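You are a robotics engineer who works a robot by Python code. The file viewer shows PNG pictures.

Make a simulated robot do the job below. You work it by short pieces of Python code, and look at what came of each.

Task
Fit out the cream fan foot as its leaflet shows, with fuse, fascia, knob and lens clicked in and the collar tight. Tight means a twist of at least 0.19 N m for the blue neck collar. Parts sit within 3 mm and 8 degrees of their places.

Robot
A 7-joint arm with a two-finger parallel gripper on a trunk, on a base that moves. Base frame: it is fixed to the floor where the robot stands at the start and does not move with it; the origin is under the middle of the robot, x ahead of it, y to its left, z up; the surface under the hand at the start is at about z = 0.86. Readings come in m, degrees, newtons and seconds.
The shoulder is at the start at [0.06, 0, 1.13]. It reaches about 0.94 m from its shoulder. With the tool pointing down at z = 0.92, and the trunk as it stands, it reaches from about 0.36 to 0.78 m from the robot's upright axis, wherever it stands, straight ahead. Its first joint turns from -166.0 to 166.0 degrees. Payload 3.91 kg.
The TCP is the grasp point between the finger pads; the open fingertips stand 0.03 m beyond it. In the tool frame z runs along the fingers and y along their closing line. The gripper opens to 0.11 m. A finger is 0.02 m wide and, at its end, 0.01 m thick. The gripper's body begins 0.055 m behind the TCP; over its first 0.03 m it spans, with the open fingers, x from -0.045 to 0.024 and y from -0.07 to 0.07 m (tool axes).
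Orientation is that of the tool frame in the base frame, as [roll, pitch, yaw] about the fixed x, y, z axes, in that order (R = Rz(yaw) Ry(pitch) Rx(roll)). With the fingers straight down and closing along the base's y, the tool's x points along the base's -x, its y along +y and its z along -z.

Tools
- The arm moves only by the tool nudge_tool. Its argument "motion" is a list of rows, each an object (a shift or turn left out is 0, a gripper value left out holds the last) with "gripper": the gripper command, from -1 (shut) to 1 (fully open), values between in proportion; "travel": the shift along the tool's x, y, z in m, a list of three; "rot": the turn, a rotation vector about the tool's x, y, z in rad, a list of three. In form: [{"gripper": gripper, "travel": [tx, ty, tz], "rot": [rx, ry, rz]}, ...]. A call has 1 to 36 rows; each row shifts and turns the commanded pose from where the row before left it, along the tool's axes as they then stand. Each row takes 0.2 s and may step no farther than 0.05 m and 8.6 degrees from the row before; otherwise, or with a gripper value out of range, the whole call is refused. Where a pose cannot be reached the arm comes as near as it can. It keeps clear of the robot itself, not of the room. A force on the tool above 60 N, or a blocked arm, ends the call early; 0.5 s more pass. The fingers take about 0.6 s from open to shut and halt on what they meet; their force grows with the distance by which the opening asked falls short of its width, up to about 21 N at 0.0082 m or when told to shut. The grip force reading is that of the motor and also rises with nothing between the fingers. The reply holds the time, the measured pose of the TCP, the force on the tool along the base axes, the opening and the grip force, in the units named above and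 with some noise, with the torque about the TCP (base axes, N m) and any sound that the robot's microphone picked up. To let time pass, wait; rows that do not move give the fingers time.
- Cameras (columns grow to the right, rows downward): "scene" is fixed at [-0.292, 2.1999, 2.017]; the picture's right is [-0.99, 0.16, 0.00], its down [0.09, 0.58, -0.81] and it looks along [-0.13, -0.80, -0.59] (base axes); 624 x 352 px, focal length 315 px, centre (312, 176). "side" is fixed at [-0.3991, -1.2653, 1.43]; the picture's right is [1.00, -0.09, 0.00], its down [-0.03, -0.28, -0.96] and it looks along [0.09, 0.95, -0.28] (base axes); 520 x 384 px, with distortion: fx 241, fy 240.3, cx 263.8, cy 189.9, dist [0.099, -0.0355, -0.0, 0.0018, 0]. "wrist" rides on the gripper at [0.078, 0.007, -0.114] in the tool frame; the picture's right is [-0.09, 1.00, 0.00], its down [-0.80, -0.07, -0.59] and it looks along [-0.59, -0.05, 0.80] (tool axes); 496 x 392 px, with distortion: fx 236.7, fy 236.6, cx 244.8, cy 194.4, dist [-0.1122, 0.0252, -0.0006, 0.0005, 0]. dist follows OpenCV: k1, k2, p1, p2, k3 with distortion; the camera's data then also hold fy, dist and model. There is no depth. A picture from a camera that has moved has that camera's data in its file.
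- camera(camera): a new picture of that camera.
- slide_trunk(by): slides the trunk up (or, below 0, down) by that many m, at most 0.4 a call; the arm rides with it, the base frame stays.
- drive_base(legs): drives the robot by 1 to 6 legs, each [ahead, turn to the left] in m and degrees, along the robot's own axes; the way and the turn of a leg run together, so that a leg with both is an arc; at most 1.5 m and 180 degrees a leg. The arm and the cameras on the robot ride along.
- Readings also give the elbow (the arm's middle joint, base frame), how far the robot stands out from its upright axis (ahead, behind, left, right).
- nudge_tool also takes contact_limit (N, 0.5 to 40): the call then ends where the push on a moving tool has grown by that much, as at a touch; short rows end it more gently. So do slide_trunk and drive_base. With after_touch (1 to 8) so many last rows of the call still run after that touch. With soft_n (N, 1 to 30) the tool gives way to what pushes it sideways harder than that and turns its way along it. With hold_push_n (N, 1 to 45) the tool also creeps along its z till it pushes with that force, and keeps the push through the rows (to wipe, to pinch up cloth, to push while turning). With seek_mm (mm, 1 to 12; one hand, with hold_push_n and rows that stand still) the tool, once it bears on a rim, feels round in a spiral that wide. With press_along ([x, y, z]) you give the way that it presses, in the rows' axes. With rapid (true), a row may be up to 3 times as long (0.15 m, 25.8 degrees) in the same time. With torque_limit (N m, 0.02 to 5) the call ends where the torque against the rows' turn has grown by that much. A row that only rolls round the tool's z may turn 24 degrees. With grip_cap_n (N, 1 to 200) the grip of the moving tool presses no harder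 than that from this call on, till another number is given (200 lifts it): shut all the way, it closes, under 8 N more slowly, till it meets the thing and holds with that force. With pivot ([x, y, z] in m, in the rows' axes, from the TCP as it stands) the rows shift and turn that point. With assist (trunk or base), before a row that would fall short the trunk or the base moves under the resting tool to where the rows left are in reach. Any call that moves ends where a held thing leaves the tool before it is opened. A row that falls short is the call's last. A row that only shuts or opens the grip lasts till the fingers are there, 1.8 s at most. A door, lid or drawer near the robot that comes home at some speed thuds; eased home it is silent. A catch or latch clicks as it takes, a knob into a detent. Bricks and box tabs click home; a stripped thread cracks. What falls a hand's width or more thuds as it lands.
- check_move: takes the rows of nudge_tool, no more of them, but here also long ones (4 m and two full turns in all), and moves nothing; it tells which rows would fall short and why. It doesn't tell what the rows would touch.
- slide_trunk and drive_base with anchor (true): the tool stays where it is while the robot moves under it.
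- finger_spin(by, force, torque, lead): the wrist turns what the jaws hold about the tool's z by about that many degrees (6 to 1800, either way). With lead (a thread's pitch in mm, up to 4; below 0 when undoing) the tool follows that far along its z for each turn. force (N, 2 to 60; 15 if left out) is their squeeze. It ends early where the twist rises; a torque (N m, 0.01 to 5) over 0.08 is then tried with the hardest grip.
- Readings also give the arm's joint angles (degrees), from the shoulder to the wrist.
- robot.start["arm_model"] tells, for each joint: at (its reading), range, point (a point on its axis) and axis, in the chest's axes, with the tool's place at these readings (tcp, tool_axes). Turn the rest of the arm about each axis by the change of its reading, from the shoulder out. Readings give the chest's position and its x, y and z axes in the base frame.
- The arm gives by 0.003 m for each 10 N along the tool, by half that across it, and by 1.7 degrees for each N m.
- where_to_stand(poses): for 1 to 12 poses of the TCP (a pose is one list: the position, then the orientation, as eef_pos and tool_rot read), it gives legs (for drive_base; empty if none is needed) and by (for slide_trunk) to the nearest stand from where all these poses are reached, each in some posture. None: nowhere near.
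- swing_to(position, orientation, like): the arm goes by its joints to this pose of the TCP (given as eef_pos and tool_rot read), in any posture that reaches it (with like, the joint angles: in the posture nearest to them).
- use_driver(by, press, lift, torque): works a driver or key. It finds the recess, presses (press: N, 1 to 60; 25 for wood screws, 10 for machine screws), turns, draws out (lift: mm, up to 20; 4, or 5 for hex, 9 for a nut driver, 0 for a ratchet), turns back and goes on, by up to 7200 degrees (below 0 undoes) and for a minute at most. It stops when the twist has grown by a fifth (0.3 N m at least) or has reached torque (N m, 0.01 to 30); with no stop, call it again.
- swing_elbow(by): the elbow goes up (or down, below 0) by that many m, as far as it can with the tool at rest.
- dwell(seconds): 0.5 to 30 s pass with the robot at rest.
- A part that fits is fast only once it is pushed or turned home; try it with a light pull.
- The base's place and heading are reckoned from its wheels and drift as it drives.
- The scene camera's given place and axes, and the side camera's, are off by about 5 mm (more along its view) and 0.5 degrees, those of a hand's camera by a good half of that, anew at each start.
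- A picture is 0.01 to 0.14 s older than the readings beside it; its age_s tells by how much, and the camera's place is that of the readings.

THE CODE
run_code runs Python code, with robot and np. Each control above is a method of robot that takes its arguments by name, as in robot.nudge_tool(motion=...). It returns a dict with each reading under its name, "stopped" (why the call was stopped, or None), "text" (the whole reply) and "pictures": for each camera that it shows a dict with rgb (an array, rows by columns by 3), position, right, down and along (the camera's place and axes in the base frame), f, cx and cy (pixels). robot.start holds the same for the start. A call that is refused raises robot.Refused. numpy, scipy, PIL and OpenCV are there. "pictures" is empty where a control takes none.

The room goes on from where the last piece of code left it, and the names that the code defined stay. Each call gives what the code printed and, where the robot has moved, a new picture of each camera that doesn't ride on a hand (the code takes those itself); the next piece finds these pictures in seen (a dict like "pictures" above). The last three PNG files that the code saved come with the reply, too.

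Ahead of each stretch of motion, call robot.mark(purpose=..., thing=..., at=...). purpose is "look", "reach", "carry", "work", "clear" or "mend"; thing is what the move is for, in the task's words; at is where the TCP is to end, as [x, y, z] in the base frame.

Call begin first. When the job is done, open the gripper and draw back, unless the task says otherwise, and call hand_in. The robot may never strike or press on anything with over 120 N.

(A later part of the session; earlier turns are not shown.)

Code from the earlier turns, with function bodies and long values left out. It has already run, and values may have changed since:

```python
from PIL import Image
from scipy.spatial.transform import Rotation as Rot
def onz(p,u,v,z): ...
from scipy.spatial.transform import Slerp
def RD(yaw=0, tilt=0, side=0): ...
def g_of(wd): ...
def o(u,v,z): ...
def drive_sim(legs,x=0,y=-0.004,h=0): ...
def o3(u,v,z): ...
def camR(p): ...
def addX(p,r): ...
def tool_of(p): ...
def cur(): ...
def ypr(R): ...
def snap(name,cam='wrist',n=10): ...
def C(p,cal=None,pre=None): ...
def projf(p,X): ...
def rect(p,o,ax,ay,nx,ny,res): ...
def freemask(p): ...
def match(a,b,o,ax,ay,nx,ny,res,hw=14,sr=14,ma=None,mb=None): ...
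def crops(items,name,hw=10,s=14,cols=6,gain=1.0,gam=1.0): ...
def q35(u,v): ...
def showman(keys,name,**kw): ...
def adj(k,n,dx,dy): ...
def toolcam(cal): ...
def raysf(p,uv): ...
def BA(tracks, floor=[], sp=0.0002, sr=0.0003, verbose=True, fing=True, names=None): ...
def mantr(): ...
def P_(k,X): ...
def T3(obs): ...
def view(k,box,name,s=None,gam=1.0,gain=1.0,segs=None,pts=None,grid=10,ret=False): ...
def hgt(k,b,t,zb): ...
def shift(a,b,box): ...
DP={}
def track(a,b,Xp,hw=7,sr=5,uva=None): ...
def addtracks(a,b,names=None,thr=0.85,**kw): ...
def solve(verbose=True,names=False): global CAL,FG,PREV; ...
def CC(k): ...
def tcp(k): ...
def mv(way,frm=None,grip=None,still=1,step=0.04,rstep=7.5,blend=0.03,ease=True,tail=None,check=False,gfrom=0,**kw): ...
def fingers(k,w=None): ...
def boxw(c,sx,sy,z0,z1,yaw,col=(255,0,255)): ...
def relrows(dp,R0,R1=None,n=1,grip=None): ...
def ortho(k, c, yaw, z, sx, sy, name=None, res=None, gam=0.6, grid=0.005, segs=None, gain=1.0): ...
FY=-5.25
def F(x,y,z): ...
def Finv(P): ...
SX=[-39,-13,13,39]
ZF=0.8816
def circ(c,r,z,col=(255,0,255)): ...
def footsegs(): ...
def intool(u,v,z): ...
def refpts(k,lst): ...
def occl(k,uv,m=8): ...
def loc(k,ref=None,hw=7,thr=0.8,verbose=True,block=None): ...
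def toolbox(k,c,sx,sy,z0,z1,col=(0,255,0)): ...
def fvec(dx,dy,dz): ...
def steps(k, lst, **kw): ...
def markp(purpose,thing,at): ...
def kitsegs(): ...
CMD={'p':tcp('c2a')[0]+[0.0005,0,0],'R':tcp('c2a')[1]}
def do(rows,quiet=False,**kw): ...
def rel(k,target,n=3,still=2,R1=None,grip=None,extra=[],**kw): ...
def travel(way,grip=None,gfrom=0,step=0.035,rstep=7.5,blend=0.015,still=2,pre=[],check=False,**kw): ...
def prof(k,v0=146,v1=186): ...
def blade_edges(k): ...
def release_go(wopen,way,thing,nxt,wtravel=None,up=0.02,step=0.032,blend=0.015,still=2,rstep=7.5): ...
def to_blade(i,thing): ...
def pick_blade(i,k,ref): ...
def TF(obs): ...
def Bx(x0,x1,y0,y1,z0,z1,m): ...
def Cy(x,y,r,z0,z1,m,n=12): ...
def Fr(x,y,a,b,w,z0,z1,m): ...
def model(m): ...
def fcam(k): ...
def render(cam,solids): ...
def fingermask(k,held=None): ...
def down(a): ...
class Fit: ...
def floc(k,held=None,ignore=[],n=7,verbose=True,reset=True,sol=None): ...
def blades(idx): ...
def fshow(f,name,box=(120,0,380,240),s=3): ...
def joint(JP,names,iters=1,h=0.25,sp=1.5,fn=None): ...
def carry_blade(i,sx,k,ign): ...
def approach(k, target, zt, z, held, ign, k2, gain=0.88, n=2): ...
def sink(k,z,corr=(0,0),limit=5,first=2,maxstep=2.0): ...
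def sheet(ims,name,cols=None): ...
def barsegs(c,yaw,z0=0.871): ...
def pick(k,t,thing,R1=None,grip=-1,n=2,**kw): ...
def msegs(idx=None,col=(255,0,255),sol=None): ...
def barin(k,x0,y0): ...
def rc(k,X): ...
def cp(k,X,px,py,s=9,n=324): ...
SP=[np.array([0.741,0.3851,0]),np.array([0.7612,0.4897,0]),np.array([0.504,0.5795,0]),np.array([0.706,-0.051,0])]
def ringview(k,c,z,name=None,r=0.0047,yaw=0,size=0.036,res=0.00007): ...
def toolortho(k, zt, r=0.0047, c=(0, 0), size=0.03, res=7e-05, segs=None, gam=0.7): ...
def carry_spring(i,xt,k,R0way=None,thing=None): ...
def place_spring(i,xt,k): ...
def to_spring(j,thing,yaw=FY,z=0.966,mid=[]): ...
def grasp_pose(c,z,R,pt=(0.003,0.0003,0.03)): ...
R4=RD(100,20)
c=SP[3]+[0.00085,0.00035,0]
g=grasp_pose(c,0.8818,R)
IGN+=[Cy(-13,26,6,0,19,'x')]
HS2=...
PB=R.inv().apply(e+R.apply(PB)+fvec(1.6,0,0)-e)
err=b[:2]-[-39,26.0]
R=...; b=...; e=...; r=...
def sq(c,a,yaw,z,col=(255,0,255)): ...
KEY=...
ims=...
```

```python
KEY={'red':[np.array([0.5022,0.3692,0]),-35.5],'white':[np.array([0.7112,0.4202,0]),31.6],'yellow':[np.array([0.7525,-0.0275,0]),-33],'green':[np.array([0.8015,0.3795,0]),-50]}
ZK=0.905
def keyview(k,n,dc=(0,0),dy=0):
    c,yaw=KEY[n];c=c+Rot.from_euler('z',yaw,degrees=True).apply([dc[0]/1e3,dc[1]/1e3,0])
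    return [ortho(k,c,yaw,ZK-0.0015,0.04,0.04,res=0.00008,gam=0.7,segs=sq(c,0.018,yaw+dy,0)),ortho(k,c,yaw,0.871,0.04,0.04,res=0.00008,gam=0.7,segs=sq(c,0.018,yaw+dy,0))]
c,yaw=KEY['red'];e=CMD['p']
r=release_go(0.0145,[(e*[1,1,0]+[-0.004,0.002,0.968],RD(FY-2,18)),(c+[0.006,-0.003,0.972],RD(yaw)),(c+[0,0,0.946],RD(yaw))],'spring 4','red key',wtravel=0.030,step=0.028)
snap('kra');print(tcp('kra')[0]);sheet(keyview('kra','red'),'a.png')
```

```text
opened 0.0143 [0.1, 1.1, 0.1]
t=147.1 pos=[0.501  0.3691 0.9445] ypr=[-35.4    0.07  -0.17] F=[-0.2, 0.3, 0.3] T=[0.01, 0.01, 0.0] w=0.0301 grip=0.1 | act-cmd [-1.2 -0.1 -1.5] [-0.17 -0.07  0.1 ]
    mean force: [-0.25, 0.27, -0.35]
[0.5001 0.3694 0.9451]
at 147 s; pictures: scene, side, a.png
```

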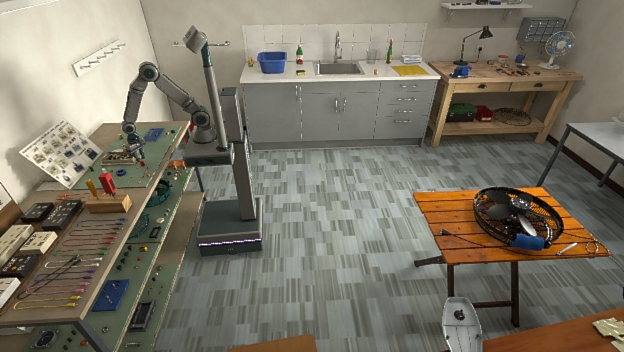

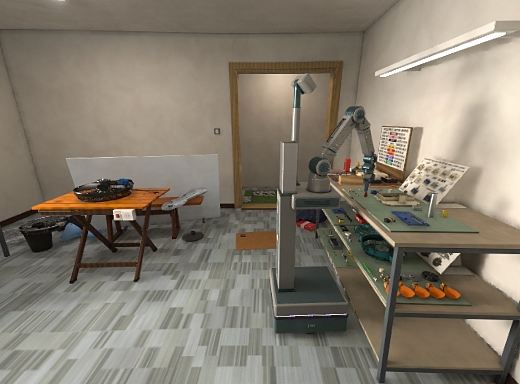

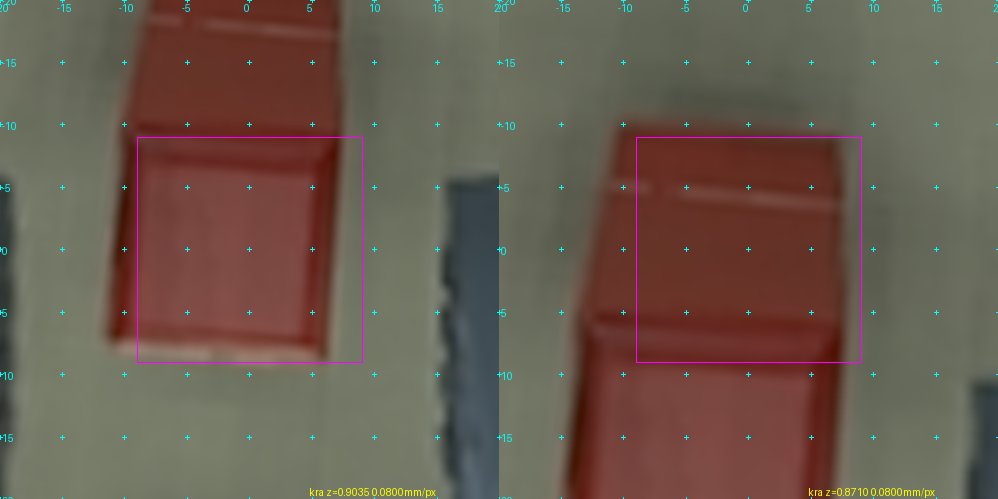

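```python
def pick_key(k,n,dc,dy,z=0.922):
    c,yaw=KEY[n];c=c+Rot.from_euler('z',yaw,degrees=True).apply([dc[0]/1e3,(dc[1]-0.25)/1e3,0]);KEY[n]=[c,yaw+dy]
    r=pick(k,c+[0,0,z],n+' key',R1=RD(yaw+dy));snap(k[:-1]+'b');return r
def toolsq(c,a,b=None): return boxw(c,a,b or a,None,0,0)
r=pick_key('kra','red',(-0.5,-2.3),-4.7)
zb=(tcp('krb')[0][2]+r['eef_pos'][2])/2-0.871;print(zb)
sheet([toolortho('krb',zb-0.0325,size=0.036,segs=toolsq((0,0.0002),0.018)),toolortho('krb',zb,size=0.036,segs=toolsq((0,0.0002),0.018))],'a.png')
```

```text
shift [  0.2  -2.  -23.1]
t=148.6 pos=[0.5006 0.3673 0.9232] ypr=[-40.35   0.16  -0.22] F=[-0.3, -0.1, -0.1] T=[-0.01, 0.05, 0.02] w=0.0173 grip=21.1 | act-cmd [-1.4  0.1  0.7] [-0.32 -0.18 -0.17]
    mean force: [-0.05, 0.19, 0.16]
0.0521581660313728
at 149 s; pictures: scene, side, a.png
```

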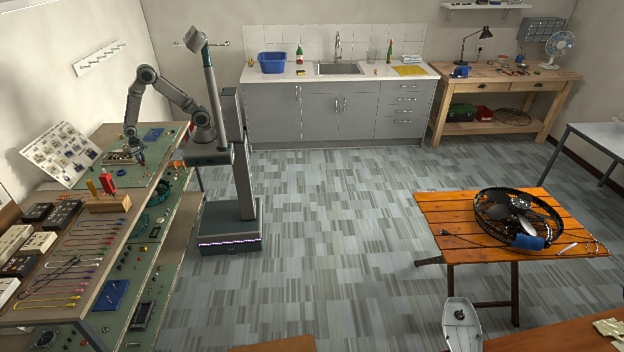

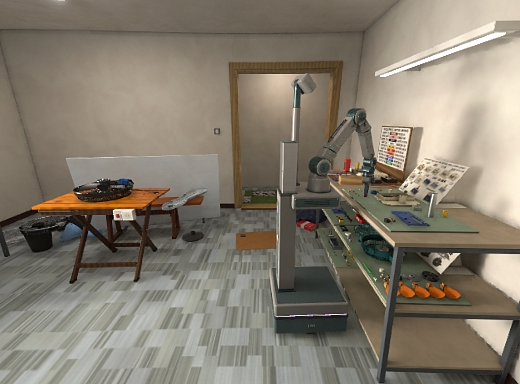

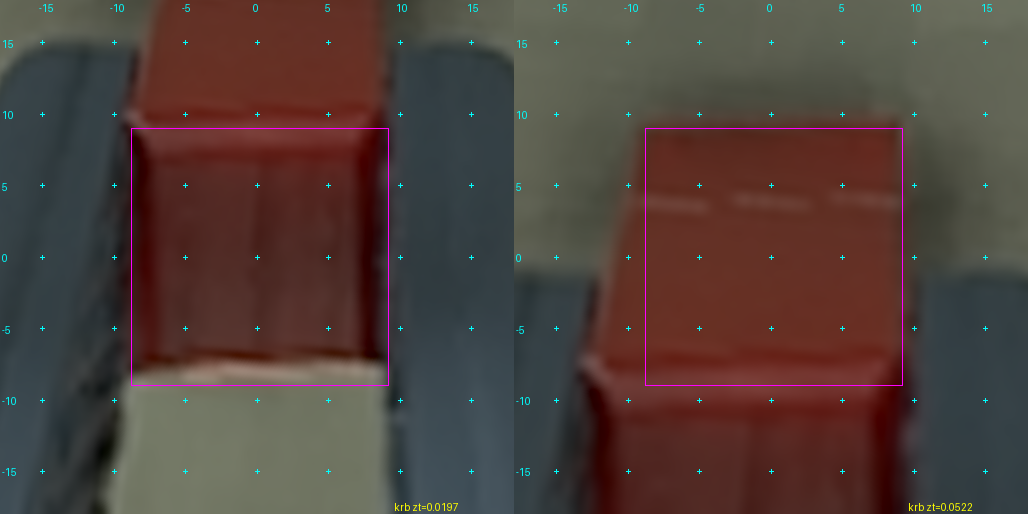

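```python
HK=(-0.011,0.011,-0.010,0.010,0.016,0.054)
IGN=IGN[:5]+[Cy(sx,26,6,0,19,'x') for sx in SX]
def carry_key(n,i,xt,zb,k,mid=[],ztr=0.985):
    t=F(SX[i]+xt,25.9,0.9035+zb);markp('carry',n+' key',t-[0,0,0.016]);p0=CMD['p'];d=(t-p0)*[1,1,0];d/=np.linalg.norm(d)
    R0=CMD['R'];Rm=Slerp([0,1],Rot.concatenate([R0,RD(FY)]))(0.05)
    travel([(p0+[0,0,0.03],R0),(p0*[1,1,0]+d*0.006+[0,0,ztr],Rm)]+mid+[(t*[1,1,0]-d*0.006+[0,0,0.985],RD(FY)),(t+[0,0,0.014],RD(FY)),(t,RD(FY))],step=0.027,blend=0.012,still=2)
    snap(k);return floc(k,HK,IGN)
ZB=zb
f=carry_key('red',3,0.6,ZB,'krc')
sheet([toolortho('krc',ZB,size=0.036,segs=toolsq((0.0006,0.00015),0.018)),ortho('krc',F(0,20,0),FY,ZF+0.017,0.11,0.06,res=0.00018,segs=sum([circ(F(sx,26,0),0.005,0) for sx in SX],[]),grid=0.01)],'a.png')
```

```text
t=152.0 pos=[0.7293 0.2937 0.9569] ypr=[-5.28  0.22 -0.09] F=[1.2, -0.1, -1.0] T=[-0.02, -0.02, 0.02] w=0.0172 grip=21.3 | act-cmd [ 0.3 -0.6  1.2] [-0.09 -0.22 -0.03]
    mean force: [0.04, 0.02, -0.17]
floc krc: fit 0.57 last [-0.  0. -0.] corr [-0.04 -0.16 -0.48] [-0.01  0.06  0.05] | tcp [39.9747 26.1847  0.9571] at z_t=40: [40.12 26.14] [-5.21  0.2  -0.08]
at 152 s; pictures: scene, side, a.png
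```

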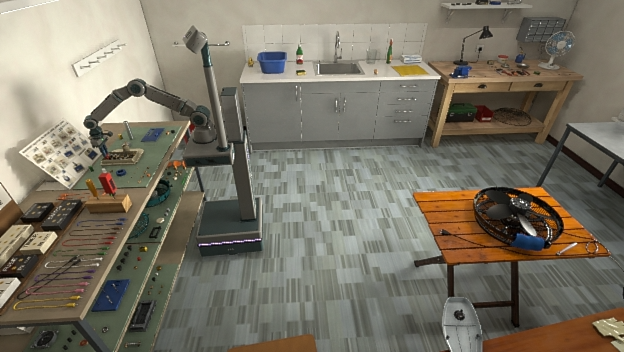

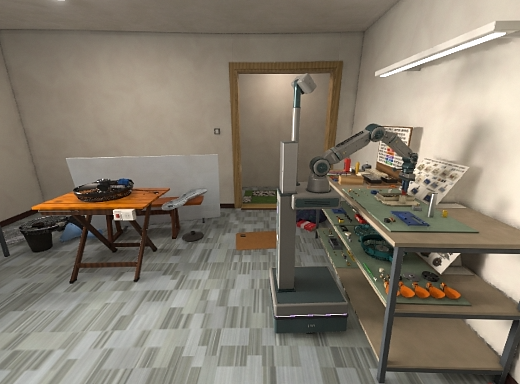

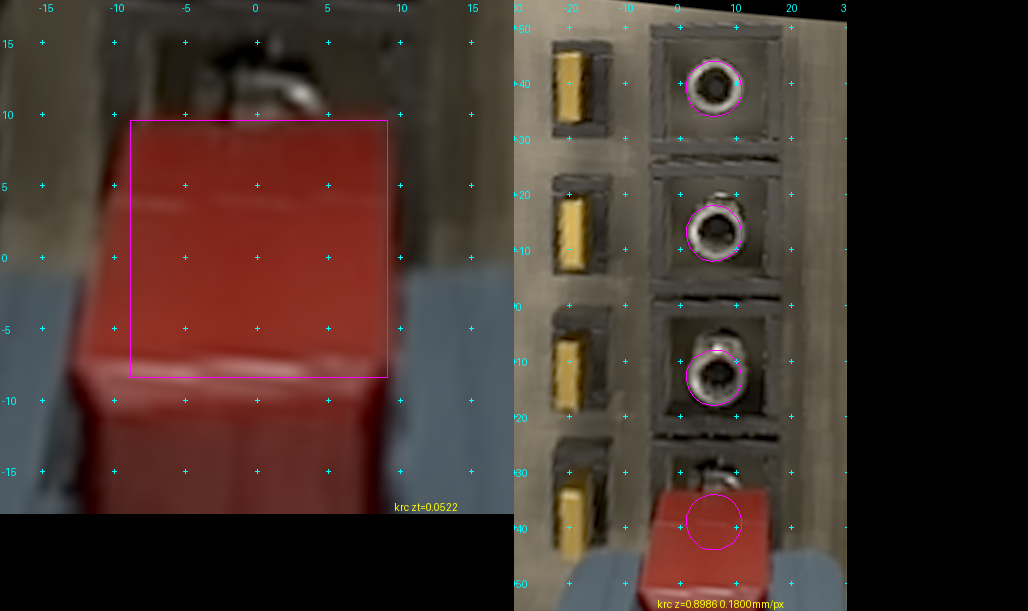

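```python
def place_key(i,xt,zb,k,zend=0.8826,limit=4):
    tg=np.array([SX[i]+xt,25.9]);e,R=tcp(k);q=Finv(e+R.apply([0,0,zb]));d=(tg-q[:2])*0.8;dz=(0.8945-q[2])*1e3;print(d,dz)
    r=steps(k,[(d[0]*0.6,d[1]*0.6,-1.5),(d[0]*0.4,d[1]*0.4,-1.5)]+[(0,0,(dz+3)/3)]*3+[(0,0,0)]*2,contact_limit=limit)
    snap(k+'2');floc(k+'2',HK,IGN);e,R=tcp(k+'2');q=Finv(e+R.apply([0,0,zb]));err=q[:2]-tg;print('error',err.round(2),'bottom',q[2])
    if r['stopped'] or np.abs(err).max()>1.2: return r
    r=sink(k+'2',zend+zb-0.0005,-err*0.7*(np.abs(err)>0.2),limit=limit);snap(k+'3');floc(k+'3',HK,IGN,n=5);e,R=tcp(k+'3');q=Finv(e+R.apply([0,0,zb]));print('end error',(q[:2]-tg).round(2),'bottom above floor mm',(q[2]-ZF)*1e3);return r
r=place_key(3,0.6,ZB,'krc')
```

```text
[-0.4508 -0.183 ] -10.45164210484739
t=153.6 pos=[0.7291 0.2944 0.9461] ypr=[-5.29  0.18 -0.06] F=[0.3, 0.3, 0.3] T=[0.0, -0.02, -0.02] w=0.0172 grip=21.5 | act-cmd [0.5 0.4 0.5] [-0.04 -0.13 -0.03]
    mean force: [-0.16, 0.15, -0.26]
floc krc2: fit 0.57 last [ 0.  0. -0.] corr [-0.1  -1.42 -0.19] [-0.04  0.03  0.02] | tcp [39.6694 25.3081  0.9465] at z_t=40: [39.77 25.29] [-5.26  0.14 -0.05]
error [ 0.2  -0.62] bottom 0.8943621446918762
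t=155.6 pos=[0.7288 0.2943 0.9394] ypr=[-5.3   0.18 -0.11] F=[-0.6, 0.0, 0.8] T=[0.0, 0.01, 0.01] w=0.0172 grip=21.5 | act-cmd [ 0.1 -0.3  5.8] [-0.07 -0.09 -0.03]
    stopped in row 7: the force on the tool changed by as much as was asked; the commanded pose now lies on the row's line, as far along as the tool got
floc krc3: fit 0.57 last [ 0.    0.02 -0.  ] corr [ 0.19 -0.07  0.15] [-0.    0.07  0.01] | tcp [39.3939 25.9819  0.9394] at z_t=40: [39.47 25.92] [-5.29  0.1  -0.1 ]
end error [-0.11  0.  ] bottom above floor mm 5.648307014686771
at 156 s; pictures: scene, side
```

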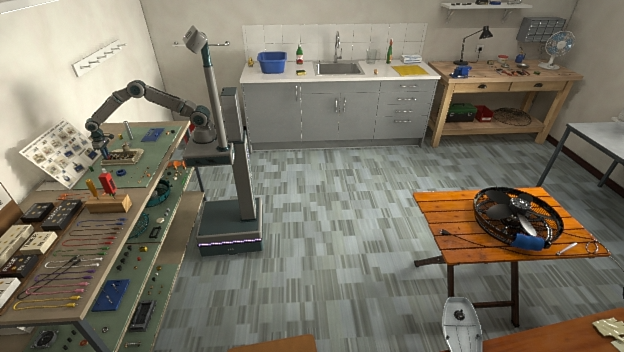

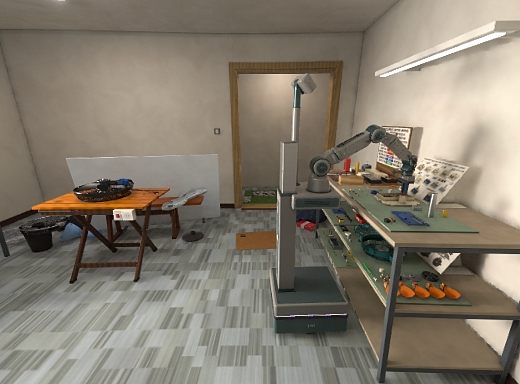

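```python
def to_key(n,prev,k,mid=[],z=0.978):
    c,yaw=KEY[n];e=CMD['p'];d=(c-e)*[1,1,0];d/=np.linalg.norm(d)
    release_go(0.024,[(e*[1,1,0]+d*0.004+[0,0,0.978],RD(FY+0.04*(yaw-FY)))]+mid+[(c-d*0.005+[0,0,z],RD(yaw)),(c+[0,0,0.946],RD(yaw))],prev+' key',n+' key',wtravel=0.031,step=0.028,up=0.025,blend=0.012)
    snap(k);print(tcp(k)[0]);sheet(keyview(k,n),'a.png')
IGN+=[Bx(29,49,16,36,0,41,'x')]
to_key('white','red','kwa')
```

```text
opened 0.0241 [0.5, 0.1, 0.4]
t=158.6 pos=[0.7115 0.4194 0.9455] ypr=[31.79  0.02  0.29] F=[-0.4, -0.3, 0.0] T=[0.01, 0.0, 0.03] w=0.0312 grip=0.1 | act-cmd [ 0.3 -0.8 -0.5] [ 0.29 -0.02  0.19]
    mean force: [0.02, -0.16, -0.02]
[0.7116 0.4194 0.9459]
at 159 s; pictures: scene, side, a.png
```

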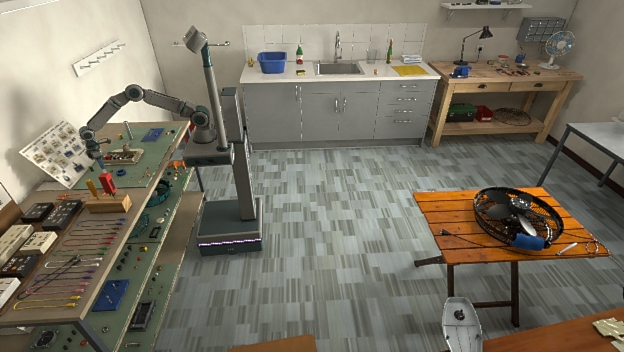

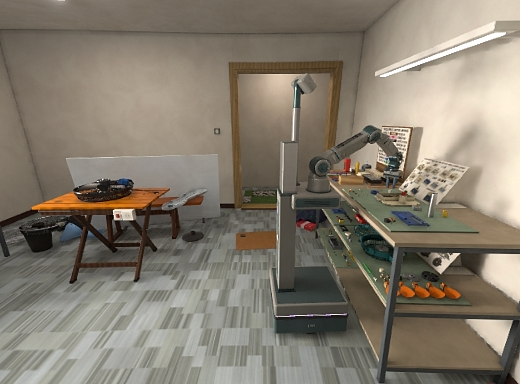

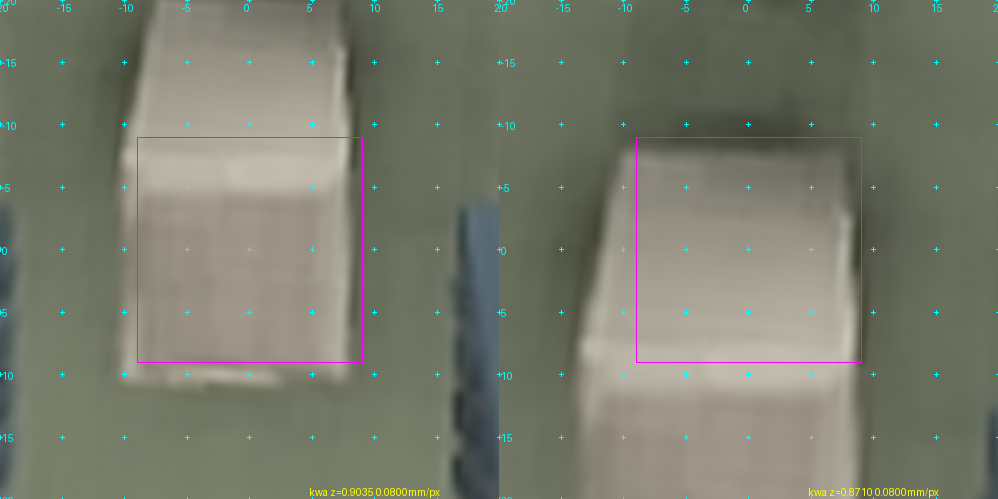

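```python
def grab_and_carry(k,n,dc,dy,i,mid=[],ztr=0.985):
    global ZB
    r=pick_key(k,n,dc,dy);kb=k[:-1]+'b';kc=k[:-1]+'c';ZB=(tcp(kb)[0][2]+r['eef_pos'][2])/2-0.871;print('zb',ZB)
    if not 0.016<r['gripper_width']<0.0185: return
    carry_key(n,i,0.3,ZB,kc,mid,ztr)
    sheet([toolortho(kc,ZB-0.0325,size=0.03,segs=toolsq((0,0.00015),0.018)),toolortho(kb,ZB,size=0.03,segs=toolsq((0,0.00015),0.018)),toolortho(kc,ZB,size=0.03,segs=toolsq((0,0.00015),0.018))],'a.png')
grab_and_carry('kwa','white',(1.3,-1.1),0,2)
```

```text
shift [  1.4   0.3 -23.9]
t=160.1 pos=[0.7134 0.421  0.9219] ypr=[31.73 -0.09 -0.14] F=[-0.4, -0.5, 0.3] T=[-0.02, 0.0, 0.0] w=0.017 grip=21.2 | act-cmd [0.7 0.8 0. ] [0.09 0.13 0.25]
    mean force: [0.02, 0.08, 0.31]
zb 0.05090988206606162
t=162.6 pos=[0.7022 0.2978 0.956 ] ypr=[-5.   -0.28  0.05] F=[0.2, -0.4, 0.2] T=[0.0, -0.02, -0.01] w=0.017 grip=21.2 | act-cmd [-0.6  1.1  1.6] [0.05 0.28 0.25]
    mean force: [-0.03, -0.01, -0.09]
floc kwc: fit 0.60 last [ 0.01  0.   -0.  ] corr [ 0.12 -0.85  0.83] [-0.01 -0.03  0.08] | tcp [12.4341 26.3421  0.9561] at z_t=40: [12.28 26.37] [-4.92 -0.22  0.05]
at 163 s; pictures: scene, side, a.png
```

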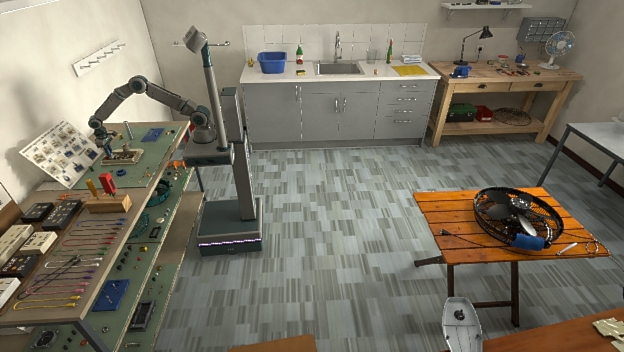

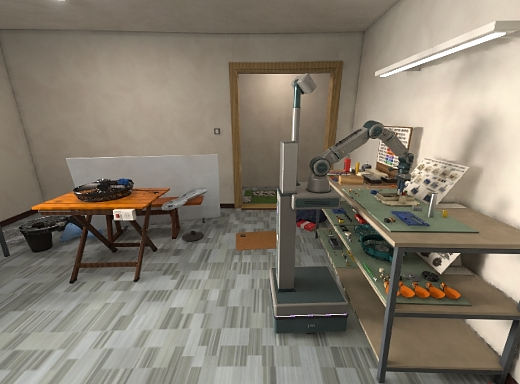

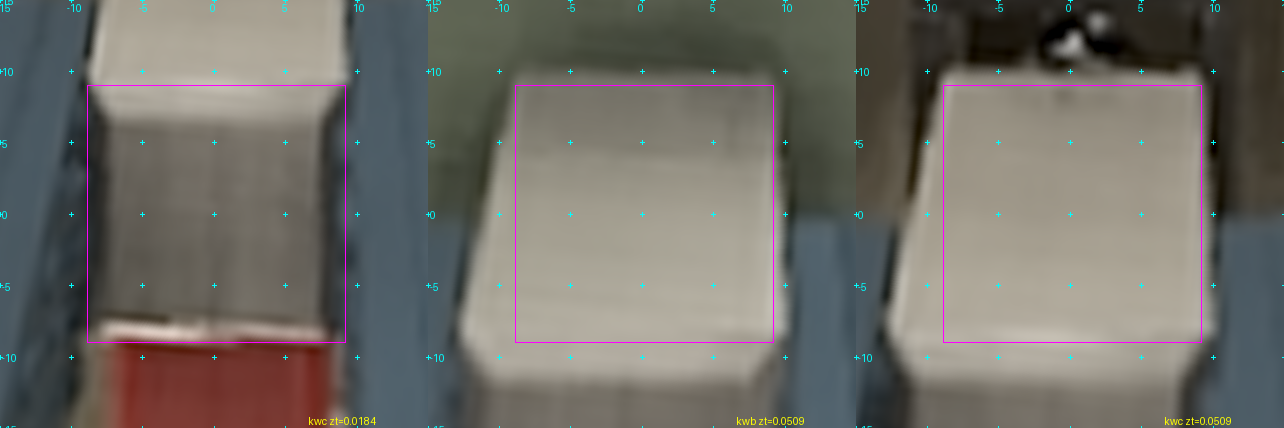

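```python
r=place_key(2,0.6,ZB,'kwc',zend=0.8868)
```

```text
[ 1.0927 -0.3782] -10.710823105652189
t=164.2 pos=[0.7048 0.2963 0.9437] ypr=[-5.04 -0.25  0.04] F=[-0.7, 0.0, 0.1] T=[-0.03, 0.03, -0.01] w=0.017 grip=20.5 | act-cmd [ 1.2 -0.4 -0.5] [0.03 0.18 0.15]
    mean force: [0.32, 0.15, 0.34]
floc kwc2: fit 0.59 last [-0.    0.01 -0.  ] corr [ 0.1  -0.15  0.48] [-0.02  0.05  0.11] | tcp [15.0029 25.9014  0.9443] at z_t=40: [14.83 25.91] [-4.96 -0.25  0.04]
error [1.18 0.02] bottom 0.8934268399636067
t=166.2 pos=[0.7029 0.2972 0.9374] ypr=[-4.98 -0.22 -0.04] F=[-0.5, -0.5, 2.6] T=[-0.04, 0.02, 0.01] w=0.017 grip=20.6 | act-cmd [-0.4  0.6  0.5] [-0.06  0.1   0.17]
    mean force: [-0.31, -1.32, 2.16]
floc kwc3: fit 0.57 last [ 0.04  0.   -0.  ] corr [ 0.22  0.71 -0.33] [-0.01 -0.01  0.01] | tcp [13.4257 26.4164  0.9376] at z_t=40: [13.27 26.39] [-4.94 -0.22 -0.02]
end error [-0.37  0.48] bottom above floor mm 5.064620998731617
at 166 s; pictures: scene, side
```

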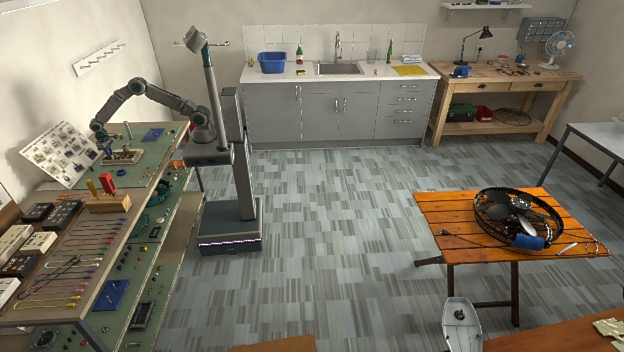

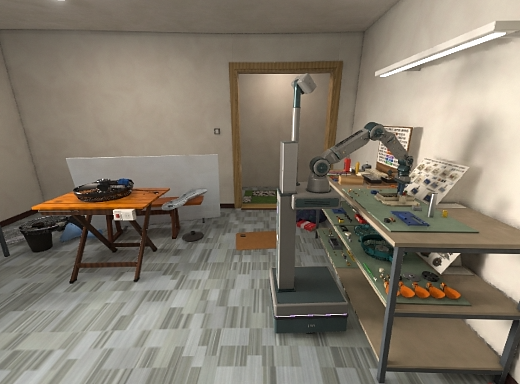

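```python
IGN+=[Bx(3,23,16,36,0,41,'x')]
to_key('yellow','white','kya',mid=[((0.745,0.10,0.985),RD(-24))])
im=Image.open('a.png');sheet([im,view('kya',(0,0,496,250),None,s=2,gam=0.8,grid=0,ret=True)],'a.png',1)
```

```text
opened 0.024 [-0.3, -0.8, -0.1]
t=170.7 pos=[ 0.7516 -0.0299  0.9463] ypr=[-32.91   0.07   0.34] F=[0.8, -0.5, 0.7] T=[0.01, -0.03, -0.01] w=0.031 grip=0.1 | act-cmd [-0.9 -2.4  0.3] [ 0.34 -0.07  0.09]
    mean force: [0.14, 0.3, 0.1]
[ 0.7511 -0.03    0.947 ]
at 171 s; pictures: scene, side, a.png
```

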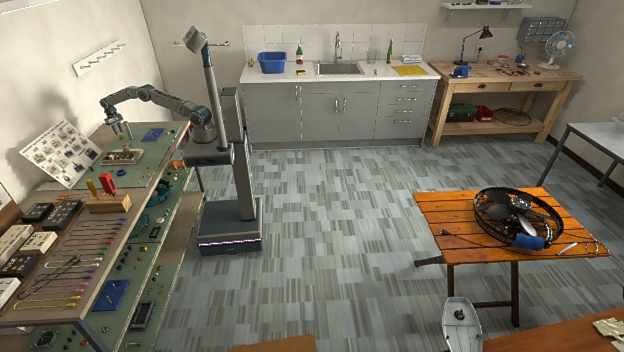

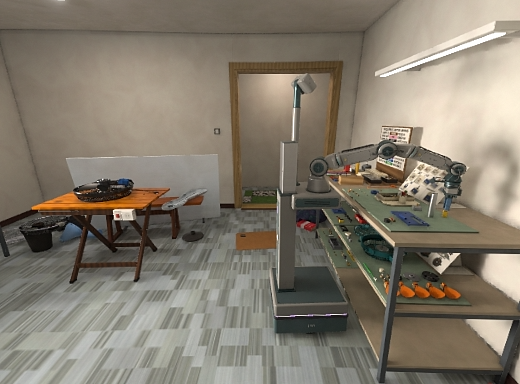

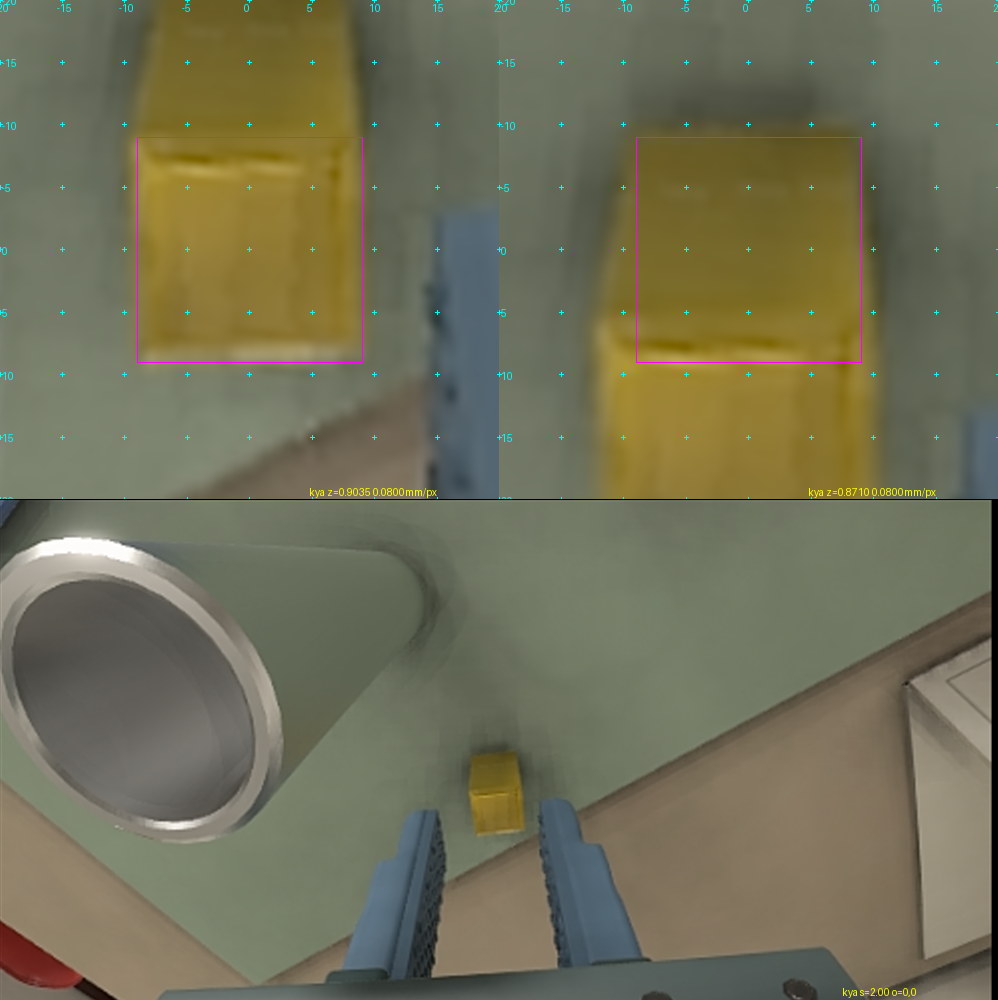

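```python
pts=[(85,538),(283,750),(185,843),(230,605),(60,788),(10,565)]
for z in (1.005,1.009,1.013):
    Q=np.array([onz(CC('kya'),u/2,(v-500)/2,z)[:2] for u,v in pts]);A=np.c_[2*Q,np.ones(len(Q))];s_=np.linalg.lstsq(A,(Q**2).sum(1),rcond=None)[0];print(z,s_[:2],np.sqrt(s_[2]+s_[:2]@s_[:2]).round(4))
_pk=pick_key
def pick_key(k,n,dc,dy): return _pk(k,n,dc,dy,z=0.9235 if n=='yellow' else 0.922)
grab_and_carry('kya','yellow',(-0.4,-0.3),0.7,1,mid=[((0.745,0.09,0.992),RD(-24))])
```

```text
1.005 [ 0.6762 -0.0208] 0.0164
1.009 [ 0.6773 -0.0178] 0.0151
1.013 [ 0.6783 -0.0147] 0.0138
shift [  0.7   2.3 -23.5]
t=172.2 pos=[ 0.752  -0.026   0.9221] ypr=[-32.44  -0.16  -0.16] F=[0.5, -0.1, 1.3] T=[-0.01, -0.02, 0.01] w=0.017 grip=21.3 | act-cmd [-0.9  0.2 -0.5] [ 0.04  0.18 -0.09]
    mean force: [-0.13, -0.06, 0.21]
zb 0.05110266601579383
t=176.1 pos=[0.6763 0.3003 0.9536] ypr=[-5.3   0.06  0.05] F=[-0.6, 0.1, -0.2] T=[-0.01, -0.02, 0.01] w=0.017 grip=20.3 | act-cmd [-0.6  1.2 -1. ] [ 0.05 -0.06 -0.05]
    mean force: [-0.16, 0.06, -0.33]
floc kyc: fit 0.65 last [-0.  0. -0.] corr [-0.39  0.43  0.18] [-0.02 -0.    0.01] | tcp [-13.4912  27.515    0.954 ] at z_t=40: [-13.48  27.58] [-5.29  0.03  0.09]
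at 176 s; pictures: scene, side, a.png
```

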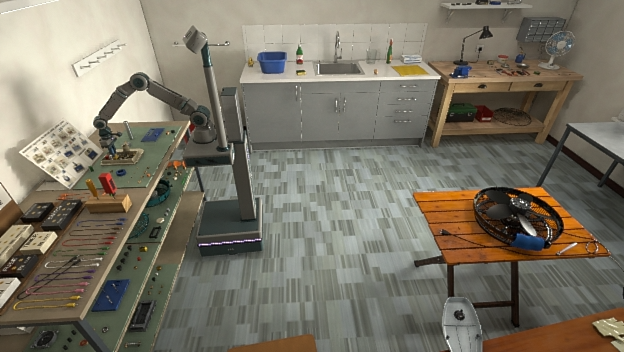

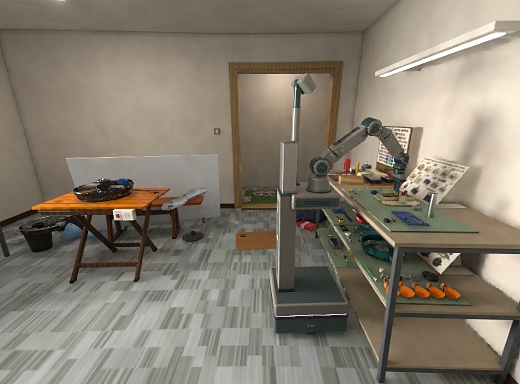

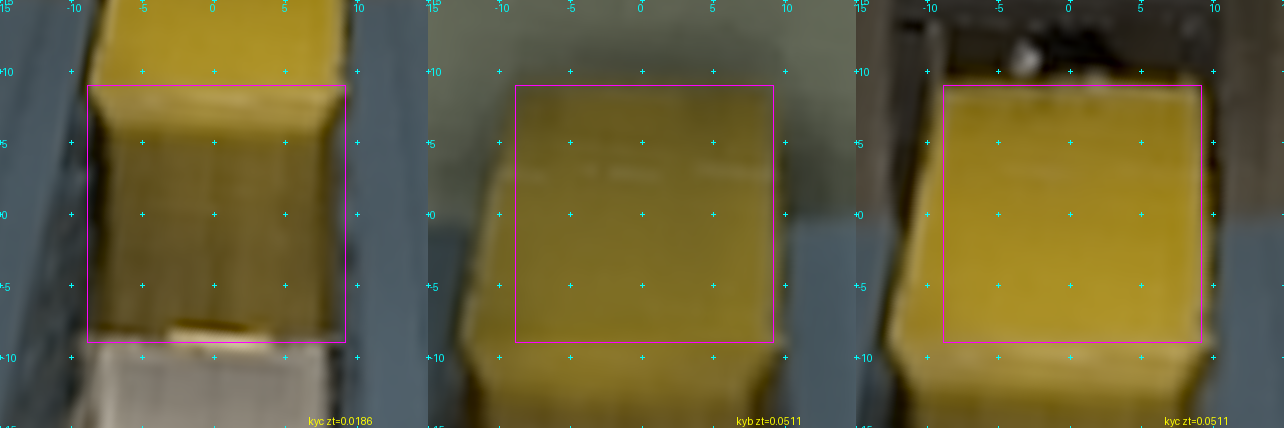

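```python
r=place_key(1,-0.2,ZB,'kyc',zend=0.8868)
```

```text
[ 0.2183 -1.3543] -8.393964112957896
t=177.7 pos=[0.6768 0.299  0.9455] ypr=[-5.32  0.09  0.04] F=[0.3, -0.7, -0.3] T=[0.02, 0.0, 0.01] w=0.017 grip=21.2 | act-cmd [ 0.1  0.9 -0.3] [ 0.02 -0.08 -0.06]
    mean force: [-0.23, -0.37, 0.09]
floc kyc2: fit 0.64 last [-0. -0.  0.] corr [-0.11 -0.26  0.18] [-0.07  0.03  0.06] | tcp [-13.097   25.917    0.9454] at z_t=40: [-13.06  25.93] [-5.29  0.06  0.01]
error [0.15 0.03] bottom 0.8943450777569377
t=179.7 pos=[0.6765 0.2983 0.9388] ypr=[-5.34  0.11  0.12] F=[-0.8, 0.7, 1.1] T=[0.03, 0.04, 0.0] w=0.017 grip=21.2 | act-cmd [-0.2 -0.1  1. ] [ 0.1  -0.07 -0.06]
    mean force: [-0.31, 0.25, 1.04]
floc kyc3: fit 0.64 last [ 0.02  0.   -0.01] corr [ 0.38 -0.54 -0.03] [-0.02  0.05  0.09] | tcp [-13.0566  25.456    0.9385] at z_t=40: [-13.02  25.55] [-5.29  0.06  0.13]
end error [ 0.19 -0.33] bottom above floor mm 5.8187985639067685
at 180 s; pictures: scene, side
```

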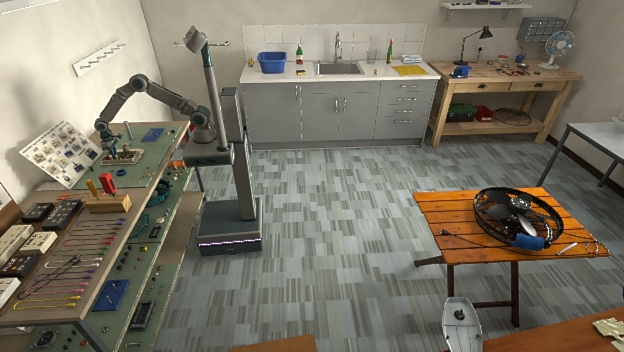

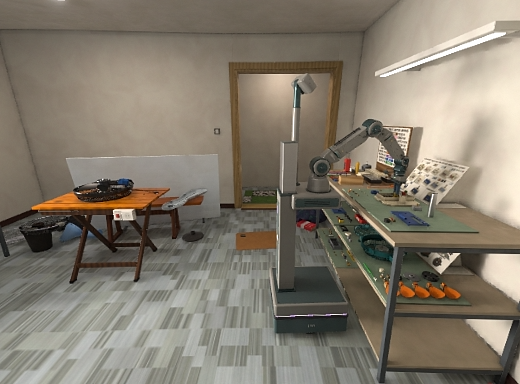

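```python
IGN+=[Bx(-23,-3,16,36,0,41,'x')];KEY['green'][1]=-48
to_key('green','yellow','kga')
```

```text
opened 0.024 [-0.3, -0.4, 0.8]
t=183.0 pos=[0.8025 0.3804 0.9464] ypr=[-48.02  -0.1   -0.15] F=[0.2, 0.1, 0.2] T=[0.01, 0.02, 0.02] w=0.0306 grip=0.0 | act-cmd [1.  0.9 0.4] [-0.15  0.1  -0.02]
    mean force: [-0.04, -0.39, -0.16]
[0.8026 0.3807 0.9464]
at 183 s; pictures: scene, side, a.png
```

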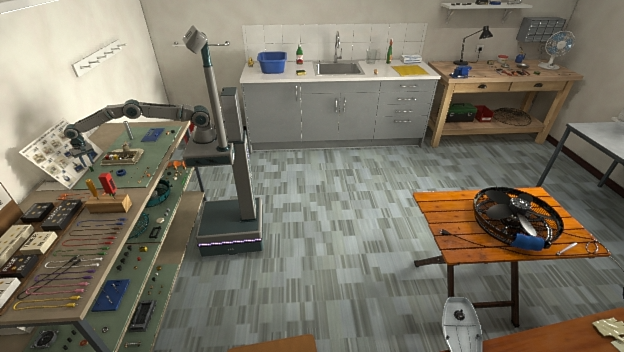

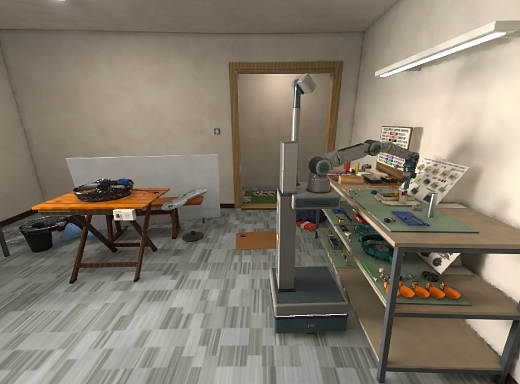

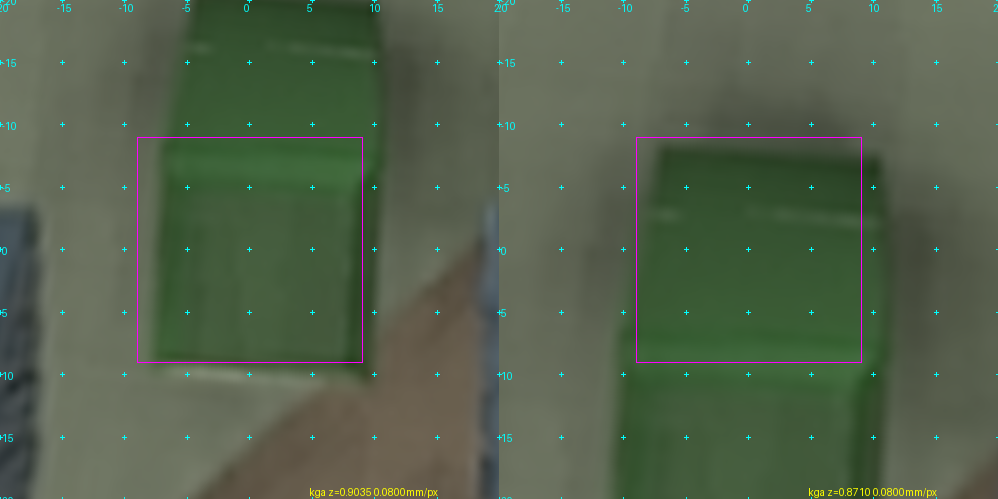

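```python
grab_and_carry('kga','green',(1.1,1.3),-2.7,0)
```

```text
shift [  0.4  -1.3 -24.4]
t=184.5 pos=[0.8025 0.378  0.9214] ypr=[-50.85  -0.02  -0.11] F=[-0.1, -0.5, 0.5] T=[-0.04, -0.01, -0.03] w=0.0171 grip=20.2 | act-cmd [ 0.2 -0.6 -0.3] [-0.17 -0.02 -0.08]
    mean force: [0.25, 0.06, 0.28]
zb 0.05035131229044021
t=187.2 pos=[0.6491 0.3011 0.9508] ypr=[-5.24 -0.27 -0.12] F=[-0.1, 0.7, -0.3] T=[0.0, 0.02, 0.0] w=0.0171 grip=21.2 | act-cmd [-1.9 -0.4 -3.1] [-0.12  0.27  0.01]
    mean force: [-0.31, -0.47, -0.32]
floc kgc: fit 0.61 last [ 0.2   0.02 -0.02] corr [1.25 0.39 0.07] [-0.03  0.07  0.01] | tcp [-39.7996  26.5141   0.9506] at z_t=40: [-39.99  26.35] [-5.27 -0.3  -0.21]
at 187 s; pictures: scene, side, a.png
```

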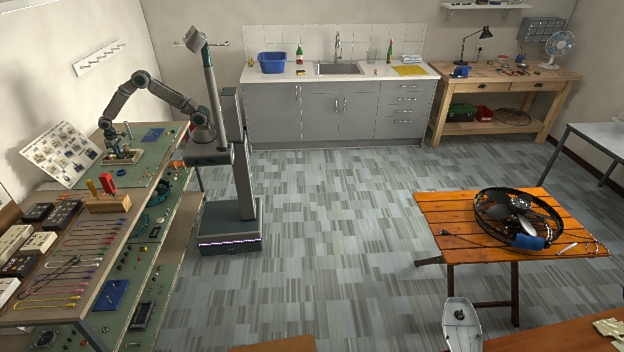

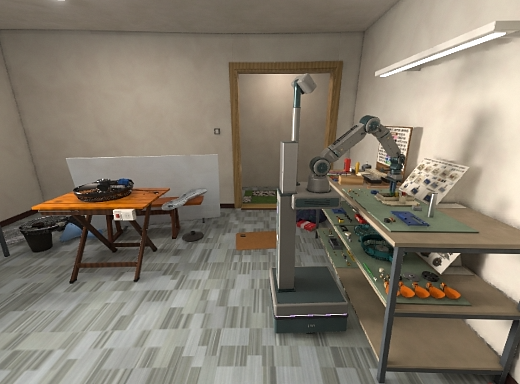

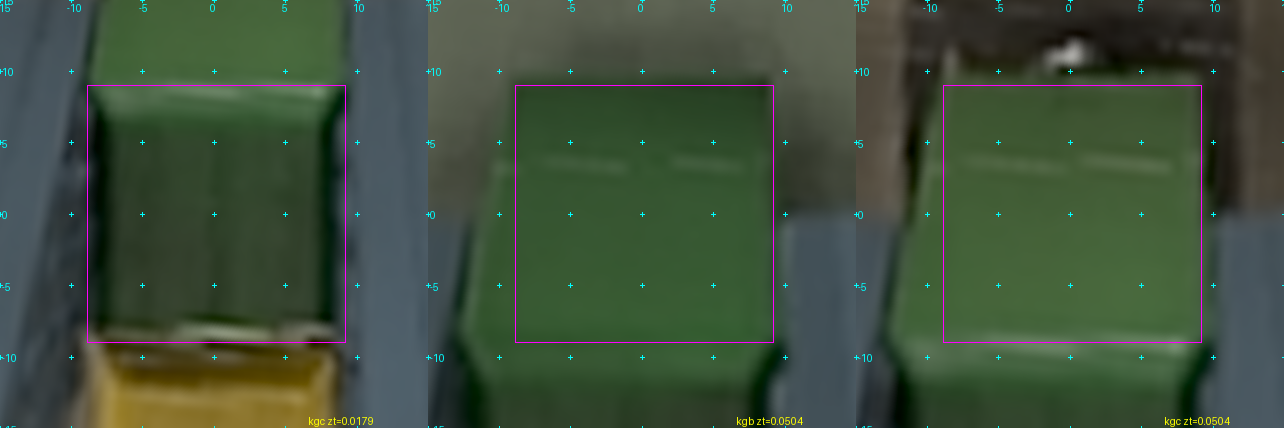

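```python
f=floc('kgc',HK,IGN,reset=False)
_floc=floc
def floc(k,held=None,ignore=[],n=7,verbose=True,reset=True,sol=None):
    _floc(k,held,ignore,n,False,reset,sol)
    for i in range(4):
        d0=DP[k].copy();f=_floc(k,held,ignore,3,False,False,sol)
        if np.abs(DP[k]-d0)[:3].max()<0.00005: break
    return _floc(k,held,ignore,1,verbose,False,sol)
r=place_key(0,0.35,ZB,'kgc',zend=0.8868)
```

```text
floc kgc: fit 0.62 last [0. 0. 0.] corr [1.44 0.39 0.06] [-0.04  0.11 -0.  ] | tcp [-39.6836  26.5061   0.9506] at z_t=40: [-39.9   26.34] [-5.28 -0.33 -0.21]
[ 1.0465 -0.3172] -5.717333849960982
t=188.8 pos=[0.6527 0.3017 0.9479] ypr=[-5.22 -0.22 -0.07] F=[0.0, 0.2, -1.1] T=[0.0, 0.01, -0.01] w=0.0171 grip=21.2 | act-cmd [1.3 0.7 0.9] [-0.04  0.15  0.03]
    mean force: [-0.26, -0.23, -0.3]
floc kgc2: fit 0.63 last [ 0. -0. -0.] corr [-0.21 -0.06 -0.35] [-0.02  0.12 -0.04] | tcp [-37.632   26.4783   0.9473] at z_t=40: [-37.79  26.4 ] [-5.28 -0.24 -0.09]
error [0.81 0.48] bottom 0.8969937959188551
t=191.2 pos=[0.6511 0.3013 0.9386] ypr=[-5.29 -0.21 -0.07] F=[0.3, -0.1, 0.4] T=[0.02, -0.04, -0.02] w=0.0171 grip=21.3 | act-cmd [-0.2  0.3  1.9] [-0.03  0.1  -0.05]
    mean force: [0.29, -0.02, -0.24]
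floc kgc3: fit 0.63 last [-0. -0. -0.] corr [ 0.83 -0.84 -0.82] [-0.05  0.21 -0.05] | tcp [-38.3851  25.8202   0.9382] at z_t=40: [-38.6   25.72] [-5.33 -0.32 -0.11]
end error [-0.  -0.2] bottom above floor mm 6.230752556139141
at 191 s; pictures: scene, side
```

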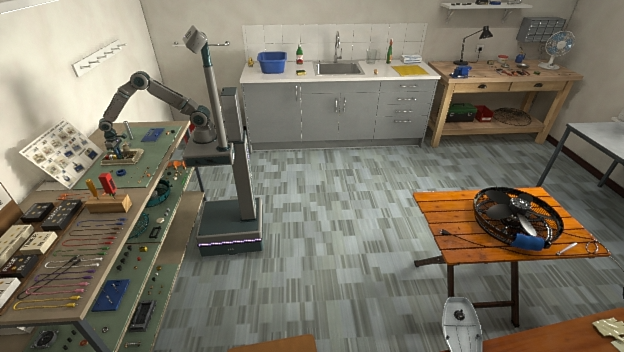

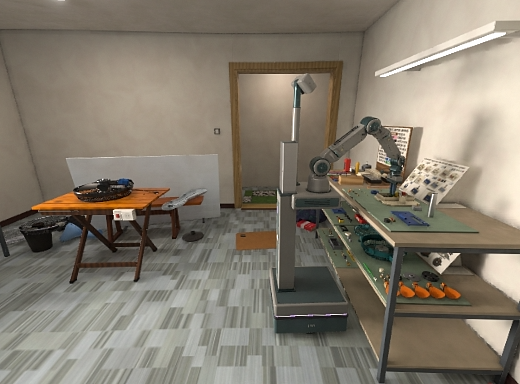

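```python
IGN+=[Bx(-49,-29,16,36,0,41,'x')]
TM=np.array([0.679,0.095,0])
sheet([ortho(k,TM,0,0.891,0.075,0.075,res=0.00017,gam=0.8,grid=0.01) for k in ['ov1','ov2','s4a','bc']],'a.png',4)
```

```text
at 191 s; pictures: a.png
```

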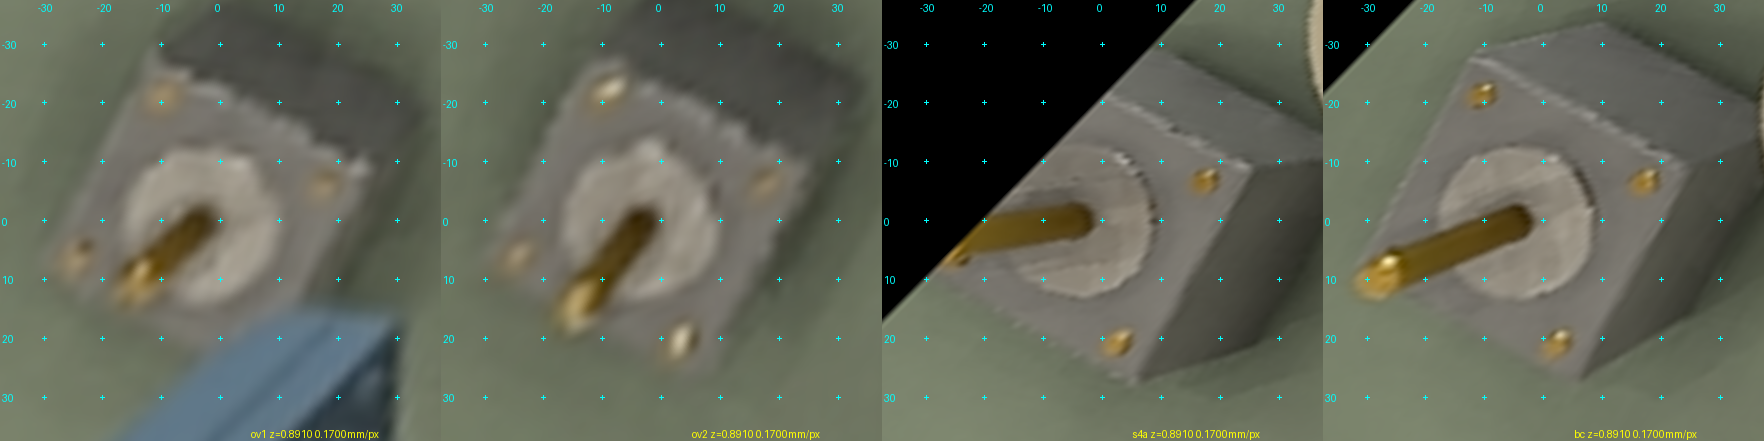

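```python
def op(k,c,yaw,z,x,y):  # pixel of an ortho point
    return (k,*P_(k,np.array([c[0],c[1],z])+Rot.from_euler('z',yaw,degrees=True).apply([x/1e3,y/1e3,0])))
print(T3([op('ov1',TM,0,0.891,-9.7,26),op('ov2',TM,0,0.891,-9,26.5),op('s4a',TM,0,0.891,-9.3,25.5),op('bc',TM,0,0.891,-9.5,25)]))
print(T3([op('ov2',TM,0,0.891,27,9),op('s4a',TM,0,0.891,27.6,6.3),op('bc',TM,0,0.891,27.5,6.5)]))
TM=np.array([0.6785,0.0925,0]);TY=-28.1
Rz=Rot.from_euler('z',TY,degrees=True)
ortho('bc',(0.68,0.13),0,0.8816,0.11,0.13,'a.png',res=0.0002,gam=0.8,grid=0.01,segs=boxw(TM+Rz.apply([0,0.0325,0]),0.02,0.011,None,0,TY)+sq(TM,0.042,TY,0))
```

```text
(array([0.6691, 0.1216, 0.8921]), [0.0004, 0.0004, 0.0004, 0.0004])
(array([0.7051, 0.1044, 0.8932]), [0.0009, 0.0007, 0.0004])
at 191 s; pictures: a.png
```

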